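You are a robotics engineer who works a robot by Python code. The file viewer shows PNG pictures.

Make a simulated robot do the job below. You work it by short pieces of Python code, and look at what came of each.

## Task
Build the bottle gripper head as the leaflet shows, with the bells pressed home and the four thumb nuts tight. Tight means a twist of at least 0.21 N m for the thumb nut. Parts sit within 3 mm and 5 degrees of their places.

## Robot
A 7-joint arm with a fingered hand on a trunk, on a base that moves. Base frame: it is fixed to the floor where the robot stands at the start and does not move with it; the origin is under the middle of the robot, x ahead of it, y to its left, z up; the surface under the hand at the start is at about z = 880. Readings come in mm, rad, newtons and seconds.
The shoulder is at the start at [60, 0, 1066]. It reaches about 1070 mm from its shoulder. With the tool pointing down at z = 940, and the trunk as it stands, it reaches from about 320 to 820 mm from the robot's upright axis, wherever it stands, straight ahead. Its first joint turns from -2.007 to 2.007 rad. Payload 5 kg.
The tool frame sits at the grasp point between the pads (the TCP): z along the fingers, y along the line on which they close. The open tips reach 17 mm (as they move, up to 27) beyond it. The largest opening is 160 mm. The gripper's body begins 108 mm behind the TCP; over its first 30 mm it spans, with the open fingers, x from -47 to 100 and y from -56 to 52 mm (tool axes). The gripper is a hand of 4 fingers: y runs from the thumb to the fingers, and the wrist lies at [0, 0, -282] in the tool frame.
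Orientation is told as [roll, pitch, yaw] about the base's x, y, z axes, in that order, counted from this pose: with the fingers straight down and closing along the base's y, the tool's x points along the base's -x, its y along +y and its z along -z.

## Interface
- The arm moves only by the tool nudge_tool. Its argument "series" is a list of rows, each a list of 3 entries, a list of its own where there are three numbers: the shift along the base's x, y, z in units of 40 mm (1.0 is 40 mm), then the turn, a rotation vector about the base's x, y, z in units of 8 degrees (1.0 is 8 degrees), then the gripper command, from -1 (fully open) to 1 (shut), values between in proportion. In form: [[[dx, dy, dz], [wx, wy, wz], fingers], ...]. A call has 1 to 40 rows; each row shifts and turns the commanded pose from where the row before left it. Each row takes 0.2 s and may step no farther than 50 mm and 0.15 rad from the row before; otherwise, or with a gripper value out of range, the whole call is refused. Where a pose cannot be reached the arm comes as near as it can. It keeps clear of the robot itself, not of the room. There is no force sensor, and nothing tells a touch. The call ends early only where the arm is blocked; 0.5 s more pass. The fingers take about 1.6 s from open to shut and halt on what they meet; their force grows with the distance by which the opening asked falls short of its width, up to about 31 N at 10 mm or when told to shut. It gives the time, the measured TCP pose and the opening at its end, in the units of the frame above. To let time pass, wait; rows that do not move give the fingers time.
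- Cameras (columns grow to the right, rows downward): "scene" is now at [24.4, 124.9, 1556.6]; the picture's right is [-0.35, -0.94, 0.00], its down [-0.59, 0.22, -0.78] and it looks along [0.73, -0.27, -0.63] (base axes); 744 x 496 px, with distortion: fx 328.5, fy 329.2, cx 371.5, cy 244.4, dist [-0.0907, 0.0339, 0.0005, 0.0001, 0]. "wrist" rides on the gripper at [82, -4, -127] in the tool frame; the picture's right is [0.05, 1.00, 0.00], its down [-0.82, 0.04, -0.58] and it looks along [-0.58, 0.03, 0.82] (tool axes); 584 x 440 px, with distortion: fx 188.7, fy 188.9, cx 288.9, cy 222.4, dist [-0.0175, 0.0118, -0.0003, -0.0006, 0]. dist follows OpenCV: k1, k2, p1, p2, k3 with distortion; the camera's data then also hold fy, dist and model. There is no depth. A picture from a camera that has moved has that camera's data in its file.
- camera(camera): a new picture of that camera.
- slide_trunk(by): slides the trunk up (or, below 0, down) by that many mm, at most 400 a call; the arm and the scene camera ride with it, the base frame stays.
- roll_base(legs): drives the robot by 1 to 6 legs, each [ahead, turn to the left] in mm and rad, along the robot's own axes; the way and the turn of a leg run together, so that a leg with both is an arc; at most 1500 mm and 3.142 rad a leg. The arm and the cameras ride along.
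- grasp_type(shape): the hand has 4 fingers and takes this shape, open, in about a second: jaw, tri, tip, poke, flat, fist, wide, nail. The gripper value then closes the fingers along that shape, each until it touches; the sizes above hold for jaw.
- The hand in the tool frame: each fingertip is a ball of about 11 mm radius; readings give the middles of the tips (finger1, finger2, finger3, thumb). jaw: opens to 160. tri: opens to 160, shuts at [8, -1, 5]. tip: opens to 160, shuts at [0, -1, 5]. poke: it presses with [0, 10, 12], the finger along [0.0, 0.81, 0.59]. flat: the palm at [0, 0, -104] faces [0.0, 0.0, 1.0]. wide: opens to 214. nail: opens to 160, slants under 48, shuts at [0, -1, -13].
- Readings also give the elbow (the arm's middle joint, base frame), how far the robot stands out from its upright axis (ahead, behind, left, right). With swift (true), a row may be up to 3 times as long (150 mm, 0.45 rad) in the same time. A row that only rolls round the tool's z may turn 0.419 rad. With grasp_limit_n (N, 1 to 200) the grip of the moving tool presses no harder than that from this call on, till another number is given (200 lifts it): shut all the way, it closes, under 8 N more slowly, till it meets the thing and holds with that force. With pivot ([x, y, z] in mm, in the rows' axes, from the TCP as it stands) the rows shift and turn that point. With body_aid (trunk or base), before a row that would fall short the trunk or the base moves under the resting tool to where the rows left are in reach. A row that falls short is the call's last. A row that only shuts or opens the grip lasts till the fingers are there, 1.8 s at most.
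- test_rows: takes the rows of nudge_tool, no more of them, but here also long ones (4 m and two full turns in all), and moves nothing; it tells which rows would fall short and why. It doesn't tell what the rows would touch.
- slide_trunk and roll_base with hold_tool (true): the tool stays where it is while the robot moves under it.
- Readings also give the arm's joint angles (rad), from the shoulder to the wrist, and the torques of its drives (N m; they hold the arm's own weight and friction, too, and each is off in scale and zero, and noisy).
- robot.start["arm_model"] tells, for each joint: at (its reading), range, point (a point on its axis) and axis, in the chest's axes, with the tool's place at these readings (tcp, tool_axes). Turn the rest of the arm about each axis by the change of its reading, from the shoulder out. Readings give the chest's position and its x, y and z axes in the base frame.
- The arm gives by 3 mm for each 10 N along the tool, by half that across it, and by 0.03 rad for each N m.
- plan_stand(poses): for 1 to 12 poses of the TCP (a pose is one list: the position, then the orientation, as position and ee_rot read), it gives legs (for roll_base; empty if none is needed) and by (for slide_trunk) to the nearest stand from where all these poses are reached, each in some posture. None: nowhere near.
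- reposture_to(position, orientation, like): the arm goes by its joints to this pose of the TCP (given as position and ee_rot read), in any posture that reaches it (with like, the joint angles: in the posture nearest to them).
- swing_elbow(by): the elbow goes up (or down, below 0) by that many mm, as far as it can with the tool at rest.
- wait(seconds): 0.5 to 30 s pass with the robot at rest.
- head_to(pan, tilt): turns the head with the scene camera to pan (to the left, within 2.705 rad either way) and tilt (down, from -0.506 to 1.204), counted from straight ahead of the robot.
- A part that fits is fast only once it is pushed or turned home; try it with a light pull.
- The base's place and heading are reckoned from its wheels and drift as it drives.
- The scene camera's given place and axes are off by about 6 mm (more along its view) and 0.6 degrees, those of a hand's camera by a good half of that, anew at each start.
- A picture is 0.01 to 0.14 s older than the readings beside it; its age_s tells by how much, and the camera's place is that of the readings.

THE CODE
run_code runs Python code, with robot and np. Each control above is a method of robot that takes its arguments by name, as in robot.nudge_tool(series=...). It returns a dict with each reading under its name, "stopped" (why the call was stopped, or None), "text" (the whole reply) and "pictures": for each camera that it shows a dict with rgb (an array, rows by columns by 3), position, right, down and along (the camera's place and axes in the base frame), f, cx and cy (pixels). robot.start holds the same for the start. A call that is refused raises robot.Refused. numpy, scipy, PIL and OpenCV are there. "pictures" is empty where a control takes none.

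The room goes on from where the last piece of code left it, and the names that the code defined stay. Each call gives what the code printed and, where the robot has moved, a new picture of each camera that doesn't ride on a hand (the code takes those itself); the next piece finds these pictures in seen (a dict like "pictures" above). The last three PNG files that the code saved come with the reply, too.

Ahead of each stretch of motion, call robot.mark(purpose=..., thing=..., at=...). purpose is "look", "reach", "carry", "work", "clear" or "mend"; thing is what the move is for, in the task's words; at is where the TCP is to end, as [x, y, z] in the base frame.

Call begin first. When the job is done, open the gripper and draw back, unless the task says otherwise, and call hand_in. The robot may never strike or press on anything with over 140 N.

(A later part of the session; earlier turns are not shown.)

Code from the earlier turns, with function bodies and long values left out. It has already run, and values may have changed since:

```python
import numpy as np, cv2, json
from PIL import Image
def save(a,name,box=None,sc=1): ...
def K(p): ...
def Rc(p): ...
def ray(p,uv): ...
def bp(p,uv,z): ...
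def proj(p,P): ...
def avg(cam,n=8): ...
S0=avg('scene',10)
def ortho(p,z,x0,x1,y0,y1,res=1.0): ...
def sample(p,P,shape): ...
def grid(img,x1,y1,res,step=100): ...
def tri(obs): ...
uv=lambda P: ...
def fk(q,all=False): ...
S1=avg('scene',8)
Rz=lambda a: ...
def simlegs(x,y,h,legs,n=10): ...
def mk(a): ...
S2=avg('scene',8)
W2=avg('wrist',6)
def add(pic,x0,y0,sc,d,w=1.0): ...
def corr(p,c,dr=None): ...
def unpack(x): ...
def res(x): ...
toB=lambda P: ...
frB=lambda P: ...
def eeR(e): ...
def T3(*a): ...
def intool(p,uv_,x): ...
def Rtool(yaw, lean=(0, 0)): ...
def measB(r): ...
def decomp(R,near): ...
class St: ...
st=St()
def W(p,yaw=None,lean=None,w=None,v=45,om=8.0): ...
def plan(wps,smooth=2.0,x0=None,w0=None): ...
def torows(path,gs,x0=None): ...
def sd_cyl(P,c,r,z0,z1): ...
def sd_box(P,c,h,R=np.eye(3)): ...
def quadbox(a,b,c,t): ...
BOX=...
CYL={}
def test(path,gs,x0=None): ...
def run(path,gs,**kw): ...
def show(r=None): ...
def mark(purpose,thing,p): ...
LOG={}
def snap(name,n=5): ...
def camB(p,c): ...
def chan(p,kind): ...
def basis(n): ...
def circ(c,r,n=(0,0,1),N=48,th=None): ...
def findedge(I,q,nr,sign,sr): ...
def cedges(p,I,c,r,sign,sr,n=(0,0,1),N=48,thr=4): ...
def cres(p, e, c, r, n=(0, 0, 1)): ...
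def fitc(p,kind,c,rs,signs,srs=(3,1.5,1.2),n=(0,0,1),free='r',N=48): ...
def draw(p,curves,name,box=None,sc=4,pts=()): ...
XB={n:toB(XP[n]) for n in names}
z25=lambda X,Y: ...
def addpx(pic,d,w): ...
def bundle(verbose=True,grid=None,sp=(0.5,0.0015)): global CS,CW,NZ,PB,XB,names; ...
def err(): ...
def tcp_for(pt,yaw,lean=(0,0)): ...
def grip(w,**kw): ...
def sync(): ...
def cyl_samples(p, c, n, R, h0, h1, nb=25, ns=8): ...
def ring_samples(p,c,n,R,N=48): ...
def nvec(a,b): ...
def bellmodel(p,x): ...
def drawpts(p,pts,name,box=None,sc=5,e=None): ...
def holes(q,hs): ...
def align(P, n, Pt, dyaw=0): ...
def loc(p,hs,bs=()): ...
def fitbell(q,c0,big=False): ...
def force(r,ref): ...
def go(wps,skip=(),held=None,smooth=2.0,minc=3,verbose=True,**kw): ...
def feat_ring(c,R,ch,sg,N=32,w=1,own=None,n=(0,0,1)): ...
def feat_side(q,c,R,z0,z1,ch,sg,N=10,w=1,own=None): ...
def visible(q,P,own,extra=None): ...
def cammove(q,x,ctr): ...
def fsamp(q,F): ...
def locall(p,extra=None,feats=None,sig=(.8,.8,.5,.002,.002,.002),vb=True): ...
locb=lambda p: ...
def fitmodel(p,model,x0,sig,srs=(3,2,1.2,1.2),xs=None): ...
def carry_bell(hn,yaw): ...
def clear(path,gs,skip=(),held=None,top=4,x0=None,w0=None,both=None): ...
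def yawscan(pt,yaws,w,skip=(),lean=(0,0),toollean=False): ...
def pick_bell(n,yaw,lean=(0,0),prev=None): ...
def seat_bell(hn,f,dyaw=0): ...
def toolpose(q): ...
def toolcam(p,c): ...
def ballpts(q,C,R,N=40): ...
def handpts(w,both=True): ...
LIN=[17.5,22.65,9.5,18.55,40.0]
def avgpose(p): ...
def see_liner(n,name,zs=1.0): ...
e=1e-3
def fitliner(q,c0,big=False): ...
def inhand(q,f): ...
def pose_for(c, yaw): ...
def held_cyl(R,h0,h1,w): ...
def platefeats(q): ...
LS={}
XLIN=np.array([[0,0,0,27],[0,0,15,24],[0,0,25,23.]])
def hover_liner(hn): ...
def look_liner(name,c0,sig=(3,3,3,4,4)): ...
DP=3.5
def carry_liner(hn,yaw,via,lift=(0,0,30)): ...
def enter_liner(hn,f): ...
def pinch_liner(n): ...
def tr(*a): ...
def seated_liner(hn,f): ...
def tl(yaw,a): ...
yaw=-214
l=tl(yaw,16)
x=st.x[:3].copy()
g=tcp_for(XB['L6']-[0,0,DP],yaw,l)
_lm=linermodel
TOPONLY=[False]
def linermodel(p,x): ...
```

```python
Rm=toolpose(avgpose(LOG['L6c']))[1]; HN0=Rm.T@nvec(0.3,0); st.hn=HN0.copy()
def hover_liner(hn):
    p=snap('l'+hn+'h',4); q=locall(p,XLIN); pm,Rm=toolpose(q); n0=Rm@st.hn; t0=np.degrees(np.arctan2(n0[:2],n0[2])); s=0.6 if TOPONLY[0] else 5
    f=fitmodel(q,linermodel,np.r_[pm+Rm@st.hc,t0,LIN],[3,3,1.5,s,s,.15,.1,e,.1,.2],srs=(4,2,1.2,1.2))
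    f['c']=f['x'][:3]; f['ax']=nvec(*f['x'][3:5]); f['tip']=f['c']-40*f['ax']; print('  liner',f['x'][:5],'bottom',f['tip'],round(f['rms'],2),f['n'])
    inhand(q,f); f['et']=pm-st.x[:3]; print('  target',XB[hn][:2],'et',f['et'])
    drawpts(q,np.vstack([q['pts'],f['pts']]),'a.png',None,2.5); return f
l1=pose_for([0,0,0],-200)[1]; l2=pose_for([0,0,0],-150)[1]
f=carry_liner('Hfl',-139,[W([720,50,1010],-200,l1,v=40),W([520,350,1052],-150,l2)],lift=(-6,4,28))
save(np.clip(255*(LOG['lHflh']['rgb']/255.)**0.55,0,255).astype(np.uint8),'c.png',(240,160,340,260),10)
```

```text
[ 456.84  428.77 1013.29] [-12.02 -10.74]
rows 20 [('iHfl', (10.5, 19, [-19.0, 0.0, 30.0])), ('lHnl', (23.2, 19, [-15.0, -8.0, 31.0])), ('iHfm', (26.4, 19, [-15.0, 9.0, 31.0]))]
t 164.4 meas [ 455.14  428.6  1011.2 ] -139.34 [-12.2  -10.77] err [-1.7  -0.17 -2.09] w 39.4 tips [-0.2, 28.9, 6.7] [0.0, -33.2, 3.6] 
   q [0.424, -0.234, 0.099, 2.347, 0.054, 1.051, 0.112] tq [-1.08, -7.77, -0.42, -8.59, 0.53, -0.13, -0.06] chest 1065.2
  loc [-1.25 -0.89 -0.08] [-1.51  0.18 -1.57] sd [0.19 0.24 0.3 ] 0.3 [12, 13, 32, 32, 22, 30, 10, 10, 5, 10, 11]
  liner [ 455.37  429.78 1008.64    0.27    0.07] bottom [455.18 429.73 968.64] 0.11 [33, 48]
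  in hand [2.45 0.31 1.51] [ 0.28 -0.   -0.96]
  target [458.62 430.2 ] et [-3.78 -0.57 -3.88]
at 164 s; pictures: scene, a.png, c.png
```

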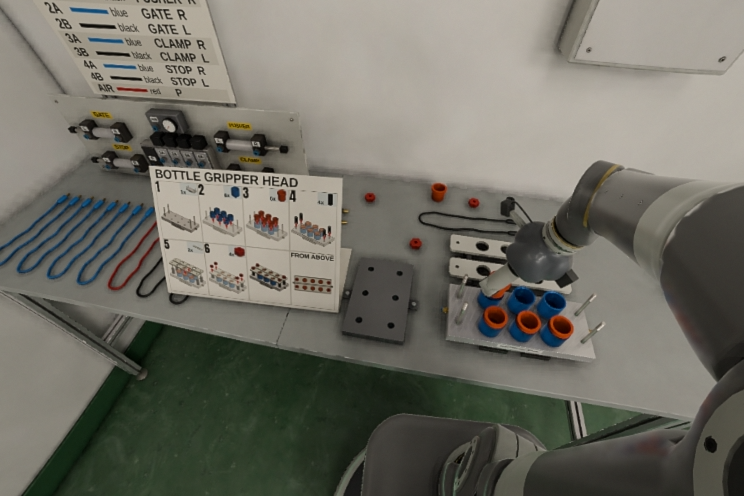

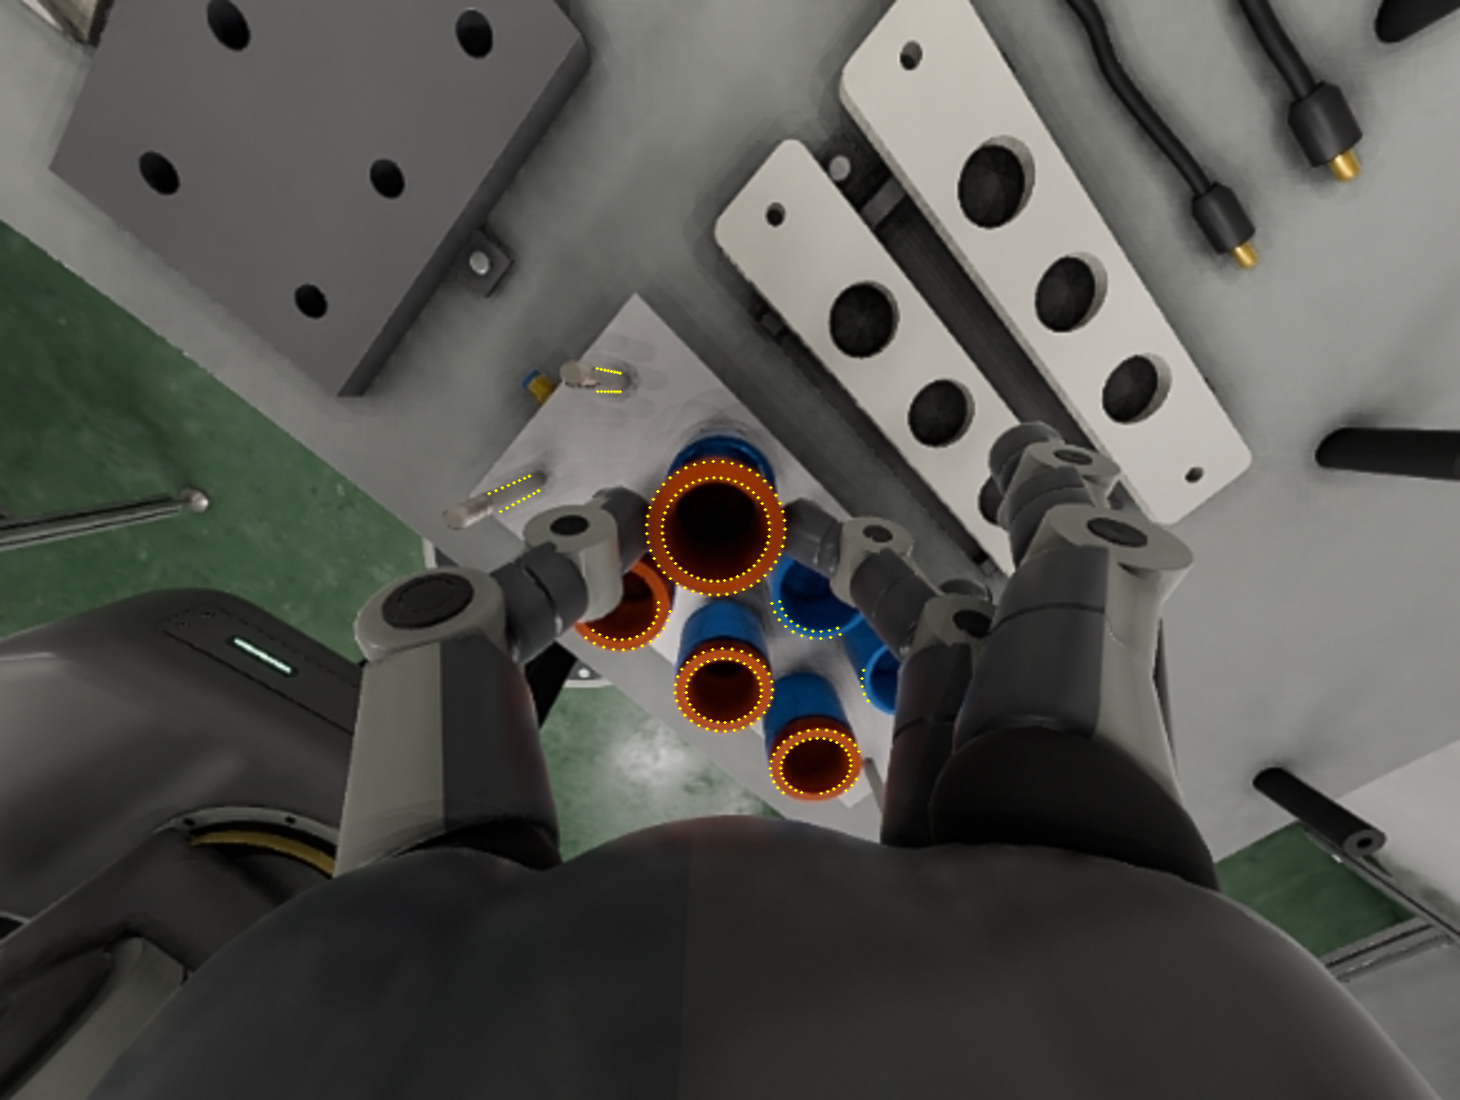

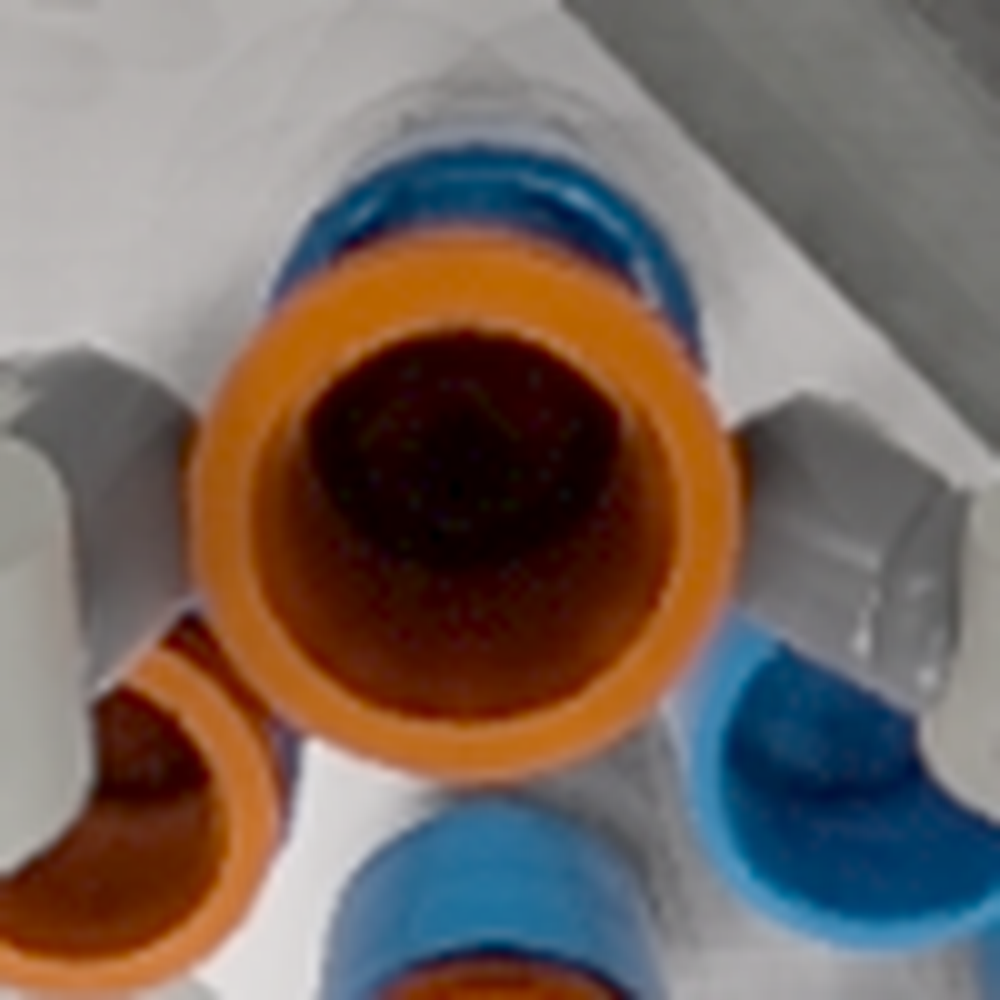

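```python
def closer(hn,f,zb=965.5):
    h=XB[hn]; P=f['tip']-0.25*f['et']*[1,1,0]; g,y,l=align(P,f['ax'],[h[0],h[1],zb])
    pa,ga=plan([W(g,y,l,v=3)],smooth=1); run(pa,ga); show(); return hover_liner(hn)
f=closer('Hfl',f)
assert np.hypot(*(f['tip'][:2]-XB['Hfl'][:2]))<2.5
f['et']*=0
f=enter_liner('Hfl',f)
```

```text
t 165.3 meas [ 457.02  427.69 1007.9 ] -139.34 [-12.2  -10.77] err [-2.1  -1.36 -2.25] w 39.4 tips [-0.2, 28.9, 6.7] [0.0, -33.2, 3.6] 
   q [0.424, -0.223, 0.099, 2.347, 0.058, 1.04, 0.113] tq [-0.45, -8.29, -0.45, -8.46, 0.45, -0.11, -0.01] chest 1065.2
  loc [-1.37  0.12 -0.62] [ 0.06 -0.38 -1.67] sd [0.2  0.24 0.3 ] 0.28 [13, 17, 32, 32, 20, 26, 10, 10, 5, 10, 8]
  liner [ 458.33  429.7  1006.43    0.37    0.38] bottom [458.07 429.43 966.43] 0.12 [33, 48]
  in hand [2.51 0.33 1.56] [ 0.29 -0.01 -0.96]
  target [458.62 430.2 ] et [-3.15 -0.96 -2.93]
t 166.3 meas [458.71 427.9  997.6 ] -138.74 [-12.53 -11.  ] err [-0.67 -1.63 -0.62] w 39.4 tips [-0.2, 28.9, 6.7] [0.0, -33.2, 3.6] 
   q [0.419, -0.209, 0.094, 2.367, 0.086, 0.995, 0.098] tq [-0.1, -7.94, -1.18, -8.4, 0.54, -0.09, -0.09] chest 1065.2
  loc [-1.64  0.24 -0.43] [-0.52 -0.14 -1.76] sd [0.16 0.21 0.27] 0.3 [17, 17, 32, 32, 16, 16, 12, 14, 7, 12, 12]
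  top [458.53 429.76 994.7    0.99   1.13] [0.11 0.11 0.46 1.08 1.07] tcp [456.09 428.04 995.53]
t 167.4 meas [457.85 429.78 986.3 ] -138.72 [-12.46 -11.08] err [-1.6  -0.11 -0.23] w 39.4 tips [-0.2, 28.9, 6.7] [0.0, -33.2, 3.6] 
   q [0.417, -0.192, 0.094, 2.386, 0.106, 0.956, 0.096] tq [-0.68, -7.88, -0.46, -8.25, 0.58, -0.16, 0.0] chest 1065.2
  loc [-0.26  0.75 -1.74] [ 0.94 -1.59 -0.26] sd [0.19 0.21 0.3 ] 0.31 [19, 20, 32, 32, 9, 10, 16, 17, 11, 8]
  top [458.77 430.3  983.81   1.03   1.18] [0.11 0.11 0.46 1.07 1.08] tcp [456.32 428.56 984.59]
t 168.3 meas [458.57 429.52 975.5 ] -138.74 [-12.53 -11.  ] err [-0.76 -0.28 -0.22] w 39.6 tips [-0.2, 28.9, 6.7] [0.0, -33.2, 3.6] 
   q [0.414, -0.175, 0.094, 2.4, 0.126, 0.916, 0.096] tq [-0.32, -9.11, -0.77, -8.16, 0.43, -0.01, -0.01] chest 1065.2
  loc [-0.01  0.52 -0.9 ] [ 0.63 -1.05 -0.46] sd [0.18 0.21 0.28] 0.37 [19, 21, 32, 32, 13, 15, 11, 13]
  top [460.22 431.41 974.28   1.02   0.41] [0.11 0.11 0.47 1.08 1.09] tcp [457.59 429.78 974.76]
  loc [-0.03  0.6  -0.75] [ 0.7  -1.1  -0.81] sd [0.18 0.2  0.28] 0.34 [21, 23, 32, 32, 15, 16, 6, 13]
  top [459.82 432.42 971.9    1.54  -0.26] [0.12 0.1  0.47 1.13 1.07] tcp [457.64 429.88 974.99]
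at 170 s; pictures: scene, a.png, b.png
```

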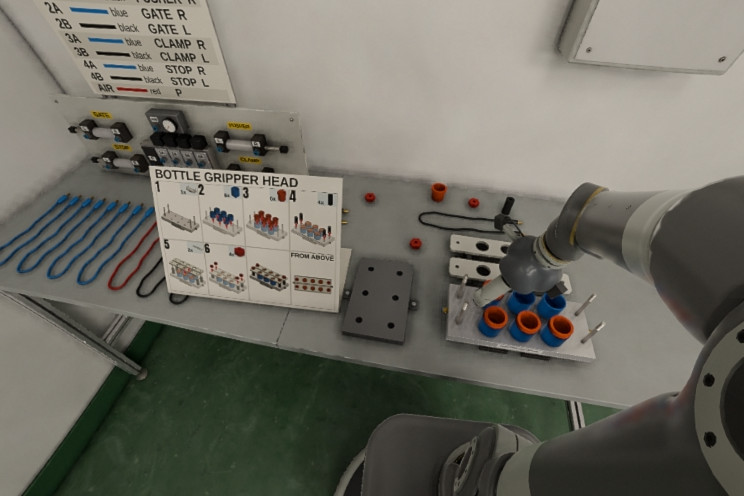

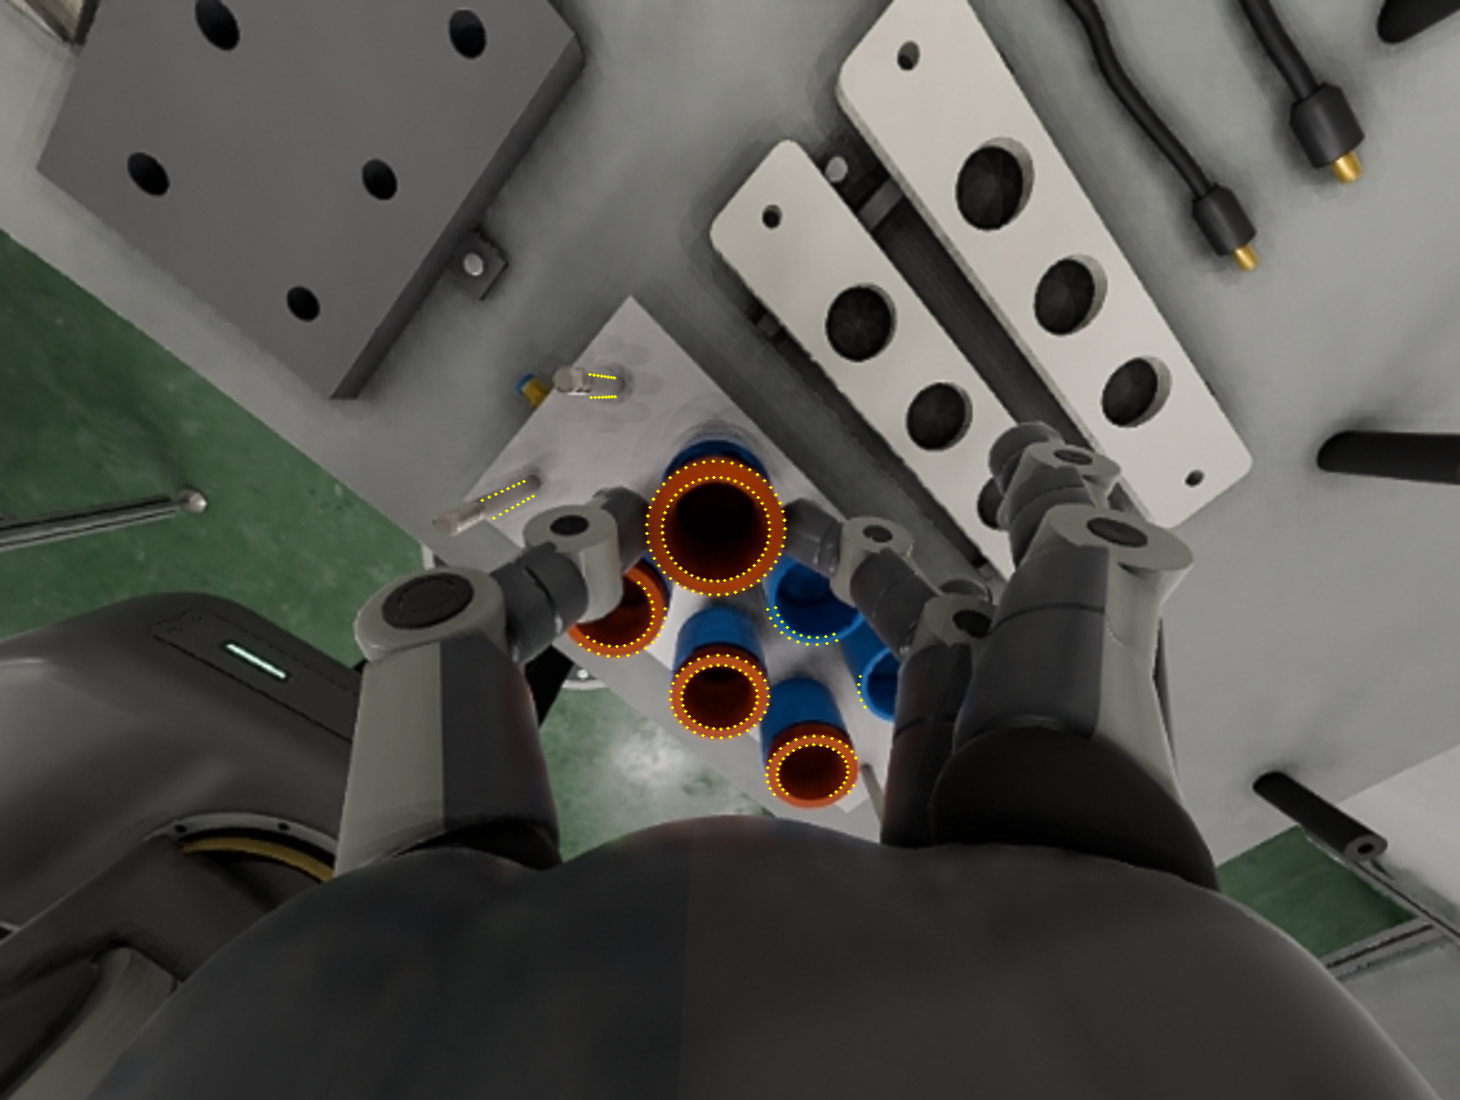

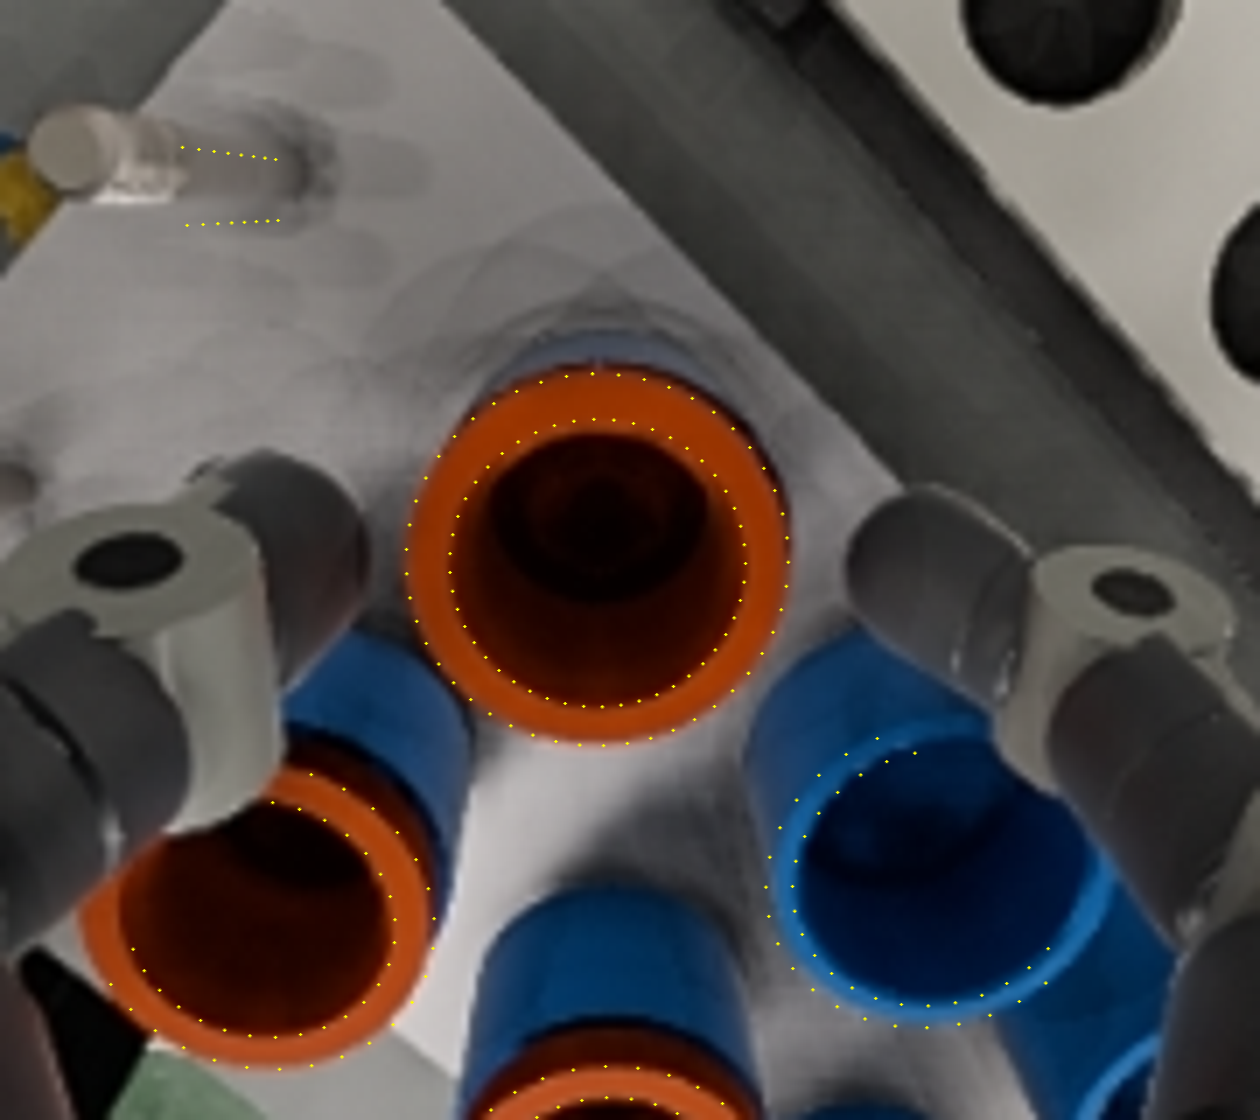

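```python
TOPONLY[0]=False
XB['L3'][:]=[834,548,917]; CYL['L3'][0]=XB['L3'][:2].copy()
yaw=3; l=tl(yaw,-11); print(l)
x=st.x[:3].copy(); g=tcp_for(XB['L3']-[0,0,DP],yaw,l); mark("reach","liner",g)
go([W(x+[0,0,24],v=22),W([x[0]+10,x[1],1050],v=38),W([730,530,1020],-15,l,64),W([g[0]-25,g[1]-2,975],yaw,l),W(g+[-7,0,32],v=20)],skip=('iHfl','lHfl'))
show(); f=see_liner('L3','L3p',1.5)
```

```text
[-10.98  -0.58]
rows 24 [('lHnl', (12.4, 0, [0.0, -44.0, -2.0])), ('iHfm', (13.3, 0, [0.0, 40.0, 6.0])), ('iHnl', (15.1, 0, [0.0, -42.0, 4.0]))]
t 175.0 meas [824.56 545.46 949.1 ] 3.13 [-10.87  -0.6 ] err [-1.53 -1.69 -1.31] w 63.3 tips [0.1, 42.1, 5.9] [0.5, -44.7, 3.6] 
   q [0.131, 0.78, 0.372, 1.164, -0.667, 1.244, -1.667] tq [0.25, -28.3, 4.32, -8.75, 0.05, -0.21, 0.02] chest 1065.9
  liner [838.59 549.97 918.21] was [834. 548. 917.] [17.48 22.68  9.5  18.59 39.71] 0.1 [36, 39, 35]
at 175 s; pictures: scene, a.png
```

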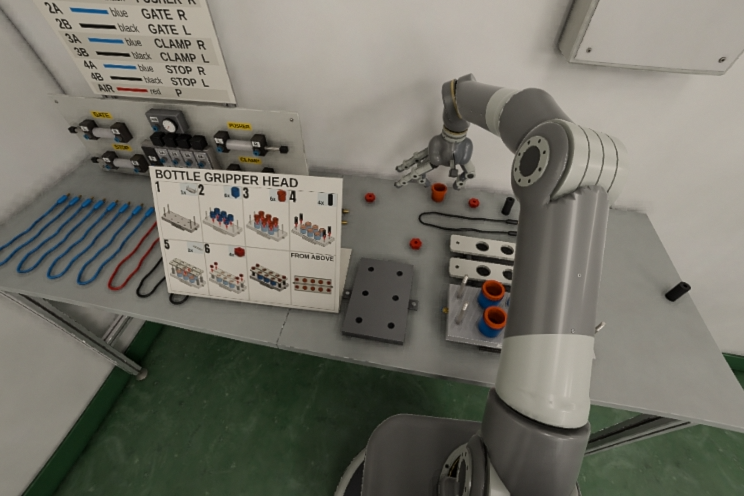

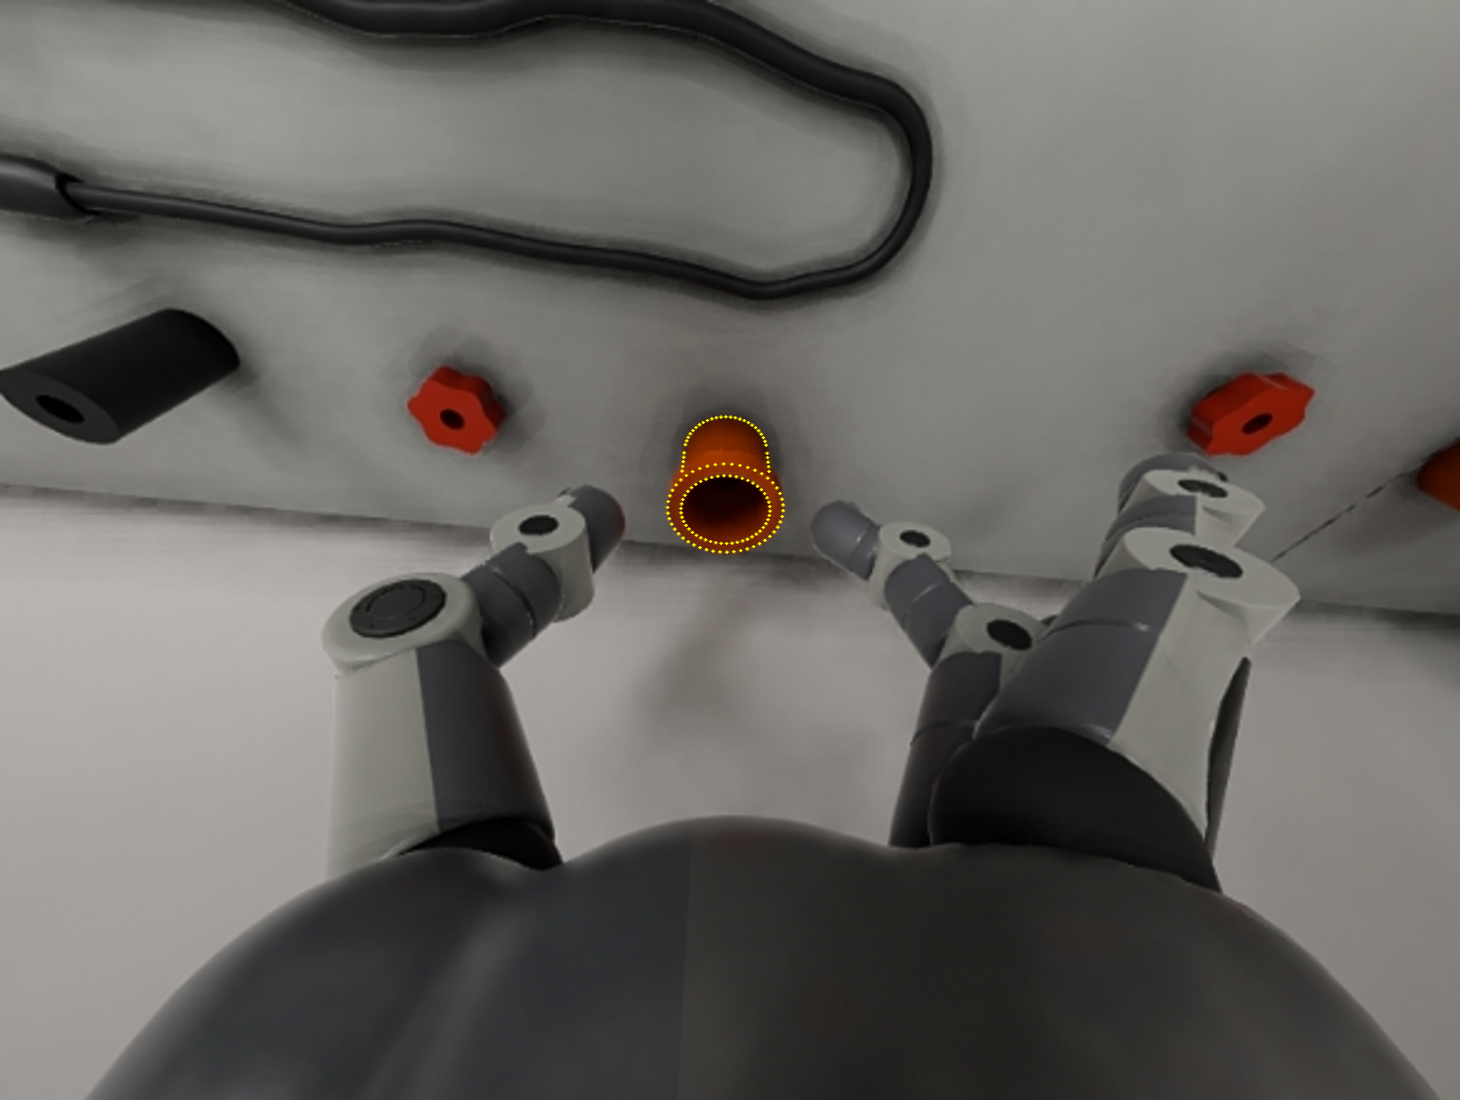

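```python
pinch_liner('L3')
l1=pose_for([0,0,0],-5)[1]; l2=pose_for([0,0,0],-35)[1]
f=carry_liner('Hfm',-45,[W([760,510,1000],-5,l1,v=40),W([540,385,1048],-35,l2)],lift=(-6,0,28))
```

```text
rows 4 [('bench', (26.3, 3, [0.0, -44.0, 4.0])), ('wall', (30.6, 2, [-30.0, 124.0, -14.0])), ('N3', (44.4, 3, [0.0, -44.0, 4.0]))]
t 176.3 meas [838.32 548.04 918.9 ] 3.13 [-10.98  -0.6 ] err [ 0.19 -1.59 -1.63] w 63.3 tips [0.1, 42.1, 5.9] [0.5, -44.7, 3.6] 
   q [0.115, 0.845, 0.363, 1.126, -0.67, 1.213, -1.653] tq [-0.15, -28.86, 4.55, -8.64, 0.03, -0.2, 0.03] chest 1065.9
  liner [837.89 549.88 917.9 ] was [838.59 549.97 918.21] [17.45 22.61  9.5  18.62 39.63] 0.1 [35, 37, 35]
  off [-1.47  1.17  0.73]
t 178.0 meas [838.39 548.11 918.6 ] 3.13 [-10.98  -0.6 ] err [ 0.25 -1.52 -1.93] w 41.4 tips [0.2, 31.5, 5.2] [0.2, -31.0, 3.0] 
   q [0.115, 0.845, 0.363, 1.126, -0.67, 1.211, -1.651] tq [-0.2, -28.77, 4.4, -9.06, -0.06, -0.15, 0.0] chest 1065.9
  liner [837.97 550.09 918.31  -0.37   0.68] bottom [838.23 549.61 878.32] 0.1 [35, 36, 35]
  in hand [ 0.41  2.2  -0.09] [-0.18  0.01 -0.98]
[ 456.11  364.38 1011.96] [-8.04  7.02]
rows 17 [('iHfm', (10.5, 16, [-5.0, 2.0, 35.0])), ('lHfl', (23.1, 16, [15.0, 10.0, 31.0])), ('lHnm', (23.2, 16, [15.0, -7.0, 31.0]))]
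t 181.7 meas [ 455.86  362.95 1011.4 ] -44.76 [-8.01  6.98] err [-0.25 -1.43 -0.56] w 41.4 tips [0.2, 31.5, 5.2] [0.0, -32.4, 4.5] 
   q [0.443, -0.206, 0.188, 2.304, -0.346, 1.028, -1.223] tq [-0.59, -8.0, -1.02, -9.21, -0.19, -0.27, 0.05] chest 1065.9
  loc [-1.48 -0.83 -0.34] [ 0.82  0.13 -0.65] sd [0.1  0.1  0.17] 0.29 [32, 30, 32, 22, 32, 32, 28, 18, 10, 11, 14, 16]
  liner [ 453.57  363.86 1010.22   -0.2    -0.56] bottom [453.71 364.25 970.22] 0.11 [48, 42, 35]
  in hand [ 0.26  1.99 -0.11] [-0.19  0.   -0.98]
  target [457.37 366.23] et [-3.75 -2.13 -1.82]
at 182 s; pictures: scene, b.png, a.png
```

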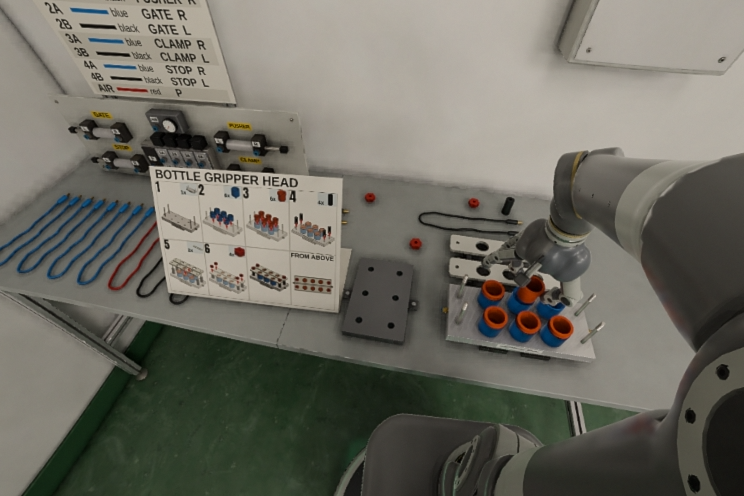

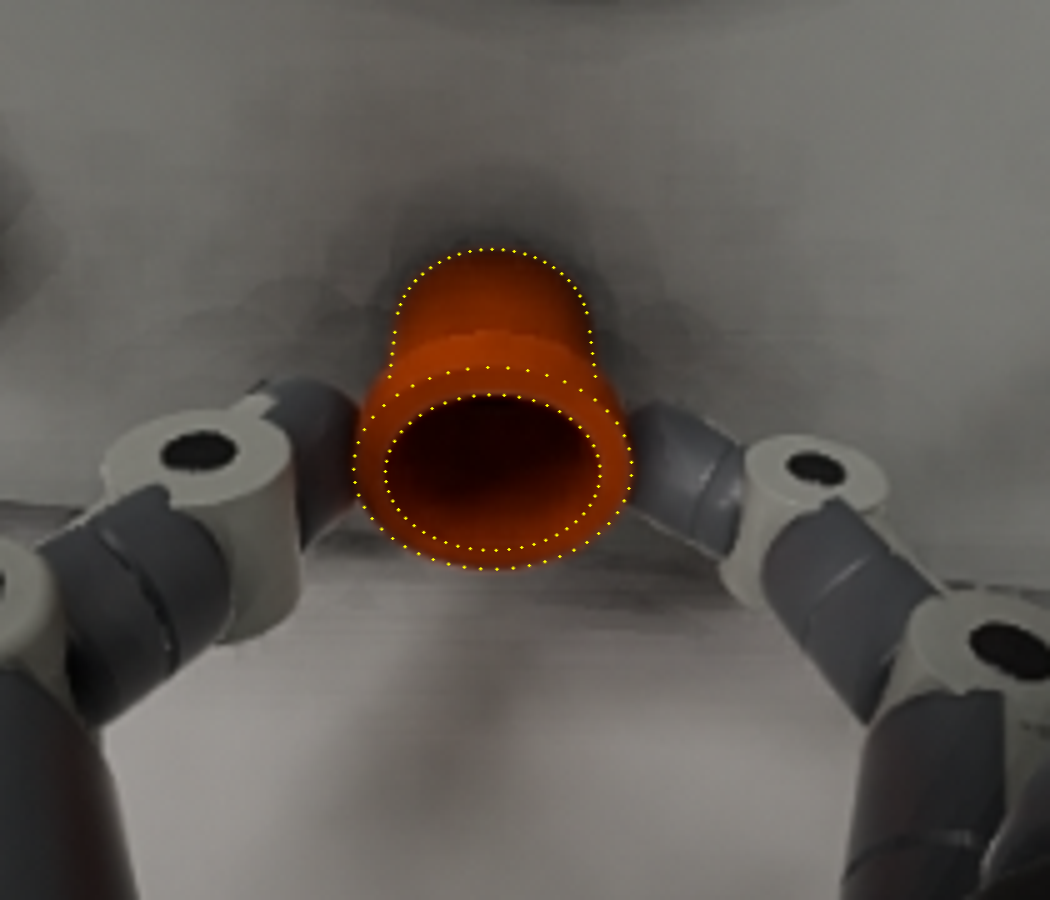

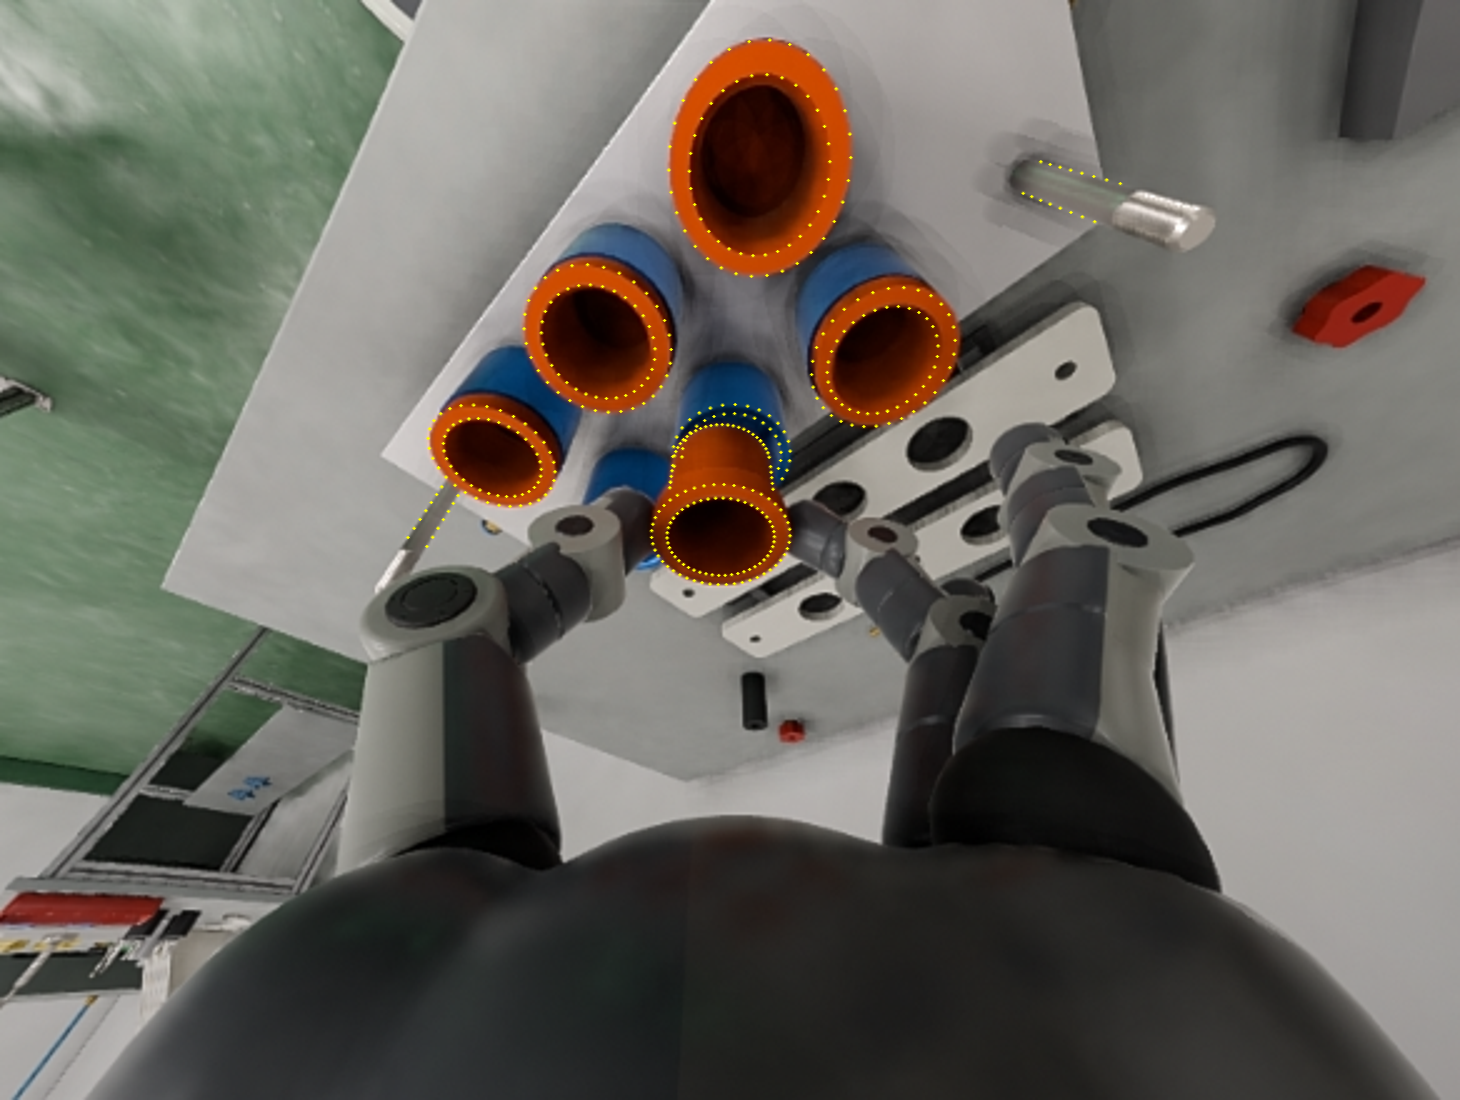

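```python
f['et']*=0.4
f=closer('Hfm',f)
assert np.hypot(*(f['tip'][:2]-XB['Hfm'][:2]))<2.5
f['et']*=0
f=enter_liner('Hfm',f)
```

```text
t 182.8 meas [ 458.12  366.3  1006.5 ] -44.85 [-8.    7.56] err [-1.41 -0.26 -0.73] w 41.4 tips [0.2, 31.5, 5.2] [0.0, -32.4, 4.5] 
   q [0.44, -0.192, 0.202, 2.307, -0.354, 1.009, -1.19] tq [0.02, -8.86, -0.89, -8.61, -0.13, -0.17, -0.03] chest 1065.9
  loc [-1.37  0.36 -0.09] [ 1.35  0.27 -1.78] sd [0.09 0.09 0.17] 0.28 [32, 28, 32, 25, 32, 32, 28, 12, 11, 6, 14, 14]
  liner [ 457.06  366.51 1004.85   -0.05    0.18] bottom [457.09 366.39 964.85] 0.18 [48, 42, 35]
  in hand [ 0.31  1.99 -0.19] [-0.19  0.01 -0.98]
  target [457.37 366.23] et [-3.64 -1.69 -2.52]
t 183.8 meas [458.05 363.11 996.4 ] -44.84 [-8.04  7.44] err [-1.8  -3.16 -0.48] w 41.4 tips [0.2, 31.5, 5.2] [0.0, -32.4, 4.5] 
   q [0.44, -0.178, 0.202, 2.323, -0.349, 0.972, -1.173] tq [-0.63, -9.34, -1.14, -8.53, -0.26, -0.19, 0.05] chest 1065.9
  loc [-2.02 -0.29 -0.62] [ 1.69 -0.27 -1.26] sd [0.08 0.08 0.16] 0.27 [30, 29, 32, 22, 32, 32, 28, 11, 10, 16, 12, 15]
  top [457.46 365.38 994.6   -0.29   0.06] [0.28 0.25 0.39 0.35 0.33] tcp [456.22 363.81 994.57]
t 184.7 meas [458.2  364.61 984.  ] -44.91 [-7.95  7.53] err [-1.58 -2.35 -1.27] w 41.4 tips [0.2, 31.5, 5.2] [0.0, -32.4, 4.5] 
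   q [0.438, -0.161, 0.206, 2.34, -0.346, 0.932, -1.148] tq [-0.67, -8.59, -0.73, -8.33, -0.11, -0.1, 0.07] chest 1065.9
  loc [-1.06 -0.82 -1.23] [ 1.37 -1.2  -3.44] sd [0.06 0.06 0.15] 0.3 [32, 27, 32, 23, 26, 32, 26, 12, 4, 10, 11, 16]
  top [457.06 366.33 982.97  -0.87   0.18] [0.28 0.25 0.39 0.35 0.34] tcp [455.85 364.78 982.77]
t 185.8 meas [458.9  364.78 973.8 ] -44.84 [-8.08  7.48] err [-1.13 -2.1  -1.51] w 40.6 tips [-0.1, 29.9, 5.7] [0.0, -31.4, 3.9] 
   q [0.436, -0.145, 0.209, 2.354, -0.344, 0.897, -1.126] tq [-0.35, -8.9, -1.04, -7.43, -0.01, -0.1, 0.02] chest 1066.0
  loc [-1.83 -0.12 -1.32] [ 0.48 -1.41 -1.79] sd [0.07 0.06 0.14] 0.28 [29, 26, 29, 20, 19, 19, 26, 12, 1, 9, 8, 7, 14]
  top [458.08 366.6  973.34  -1.     0.25] [0.28 0.26 0.39 0.33 0.33] tcp [456.83 365.23 973.35]
  loc [-1.24 -0.32 -1.55] [ 0.27 -1.67 -0.87] sd [0.06 0.06 0.14] 0.32 [32, 25, 32, 23, 20, 22, 27, 11, 1, 11, 12, 6, 15]
  top [458.55 365.69 971.3   -0.1   -0.17] [0.27 0.25 0.38 0.32 0.33] tcp [456.62 365.17 972.65]
at 187 s; pictures: scene, a.png, b.png
```

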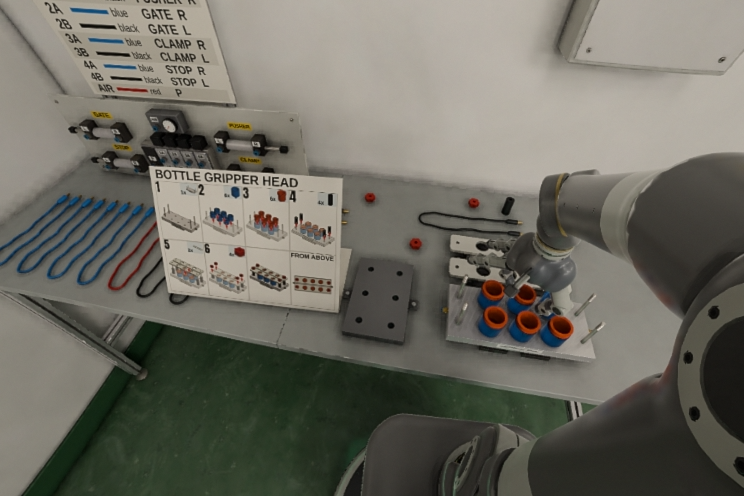

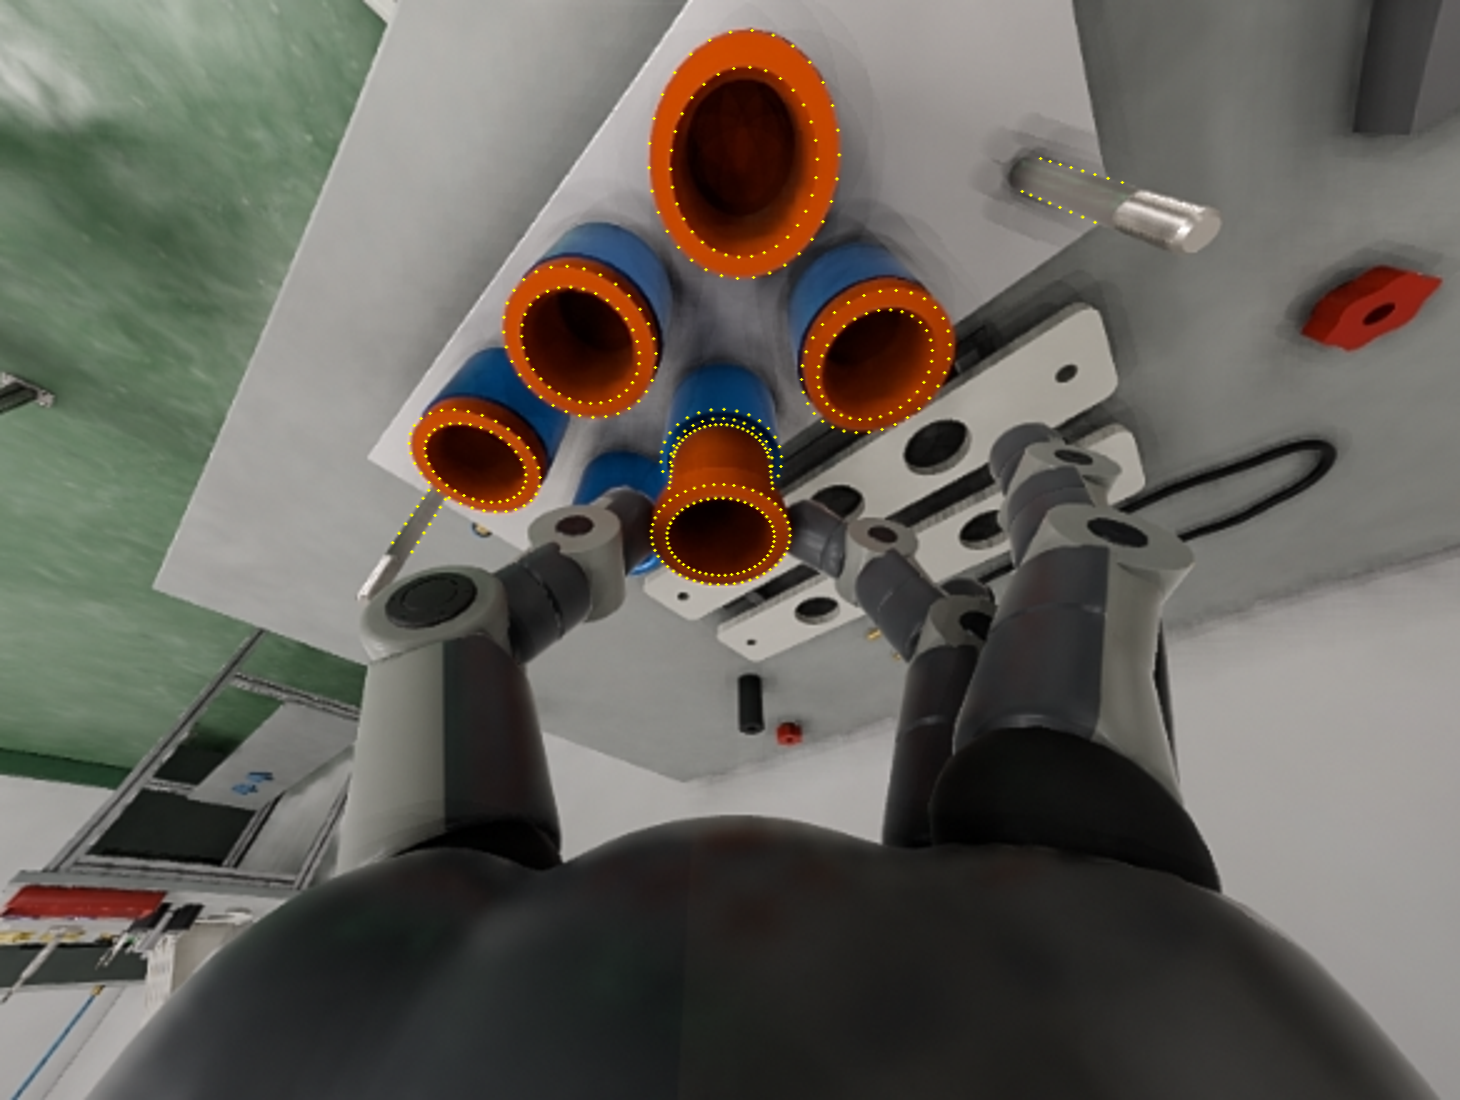

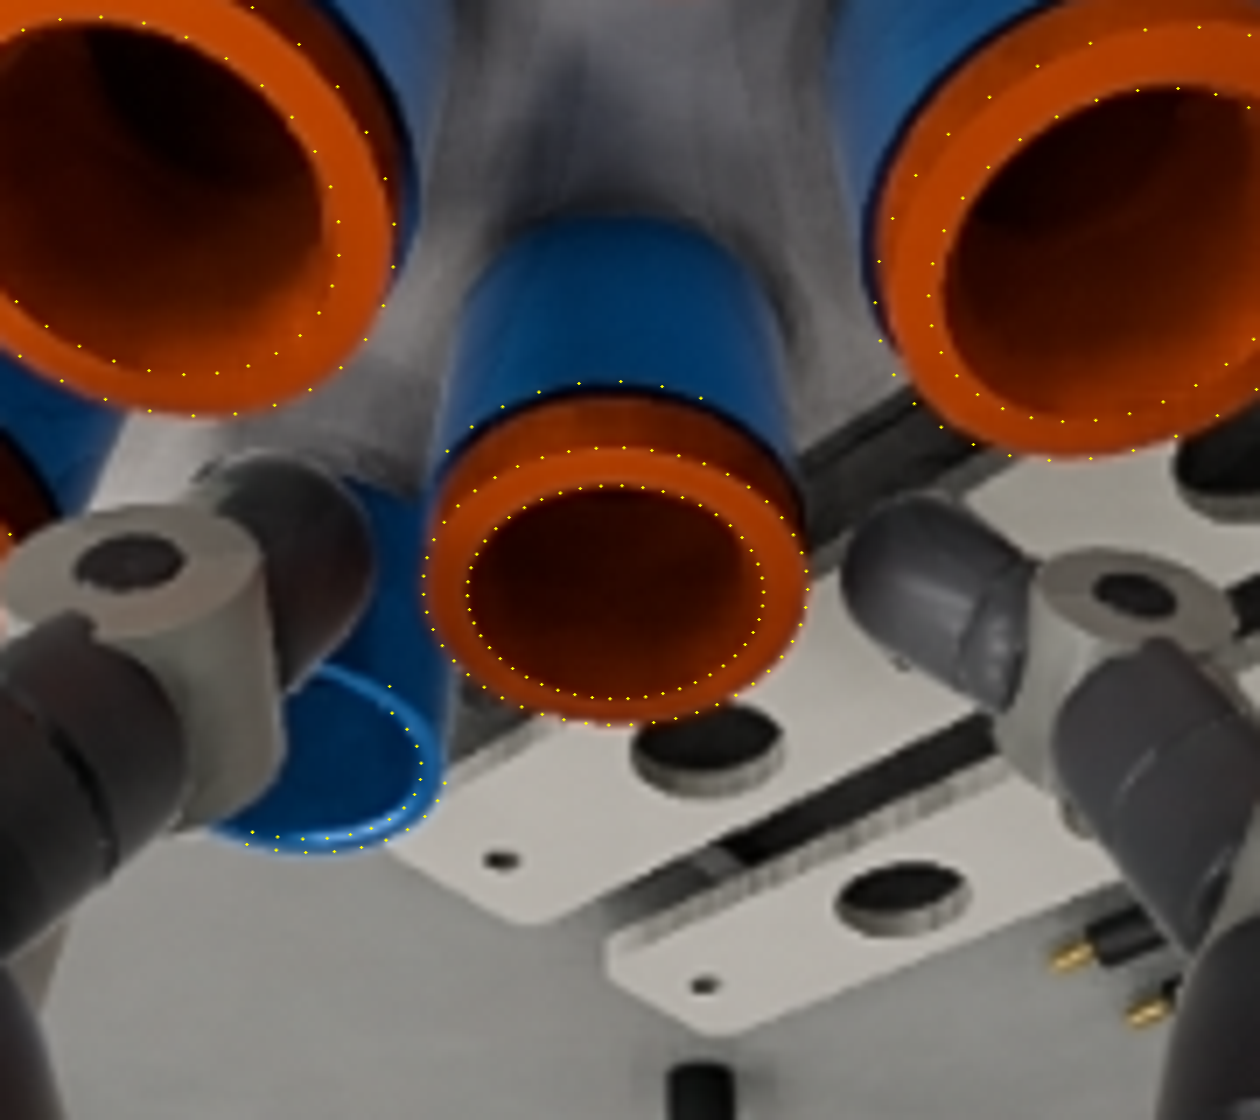

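```python
def gam(a,g=0.7): return np.clip(255*(a/255.)**g,0,255).astype(np.uint8)
def tile(items,name):
    ims=[Image.fromarray(gam(a)).crop(b).resize((int((b[2]-b[0])*s),int((b[3]-b[1])*s)),Image.BICUBIC) for a,b,s in items]
    Wd=sum(i.width for i in ims); im=Image.new('RGB',(Wd,max(i.height for i in ims))); x=0
    for i in ims: im.paste(i,(x,0)); x+=i.width
    im.save(name)
tile([(S0['rgb'],(225,115,305,225),9),(S1['rgb'],(545,70,625,180),9)],'a.png')
tile([(W2['rgb'],(474,255,584,365),7),(LOG['B1h']['rgb'],(20,300,140,410),7)],'b.png')
tile([(S2['rgb'],(200,100,360,200),9)],'c.png')
```

```text
at 187 s; pictures: a.png, b.png, c.png
```

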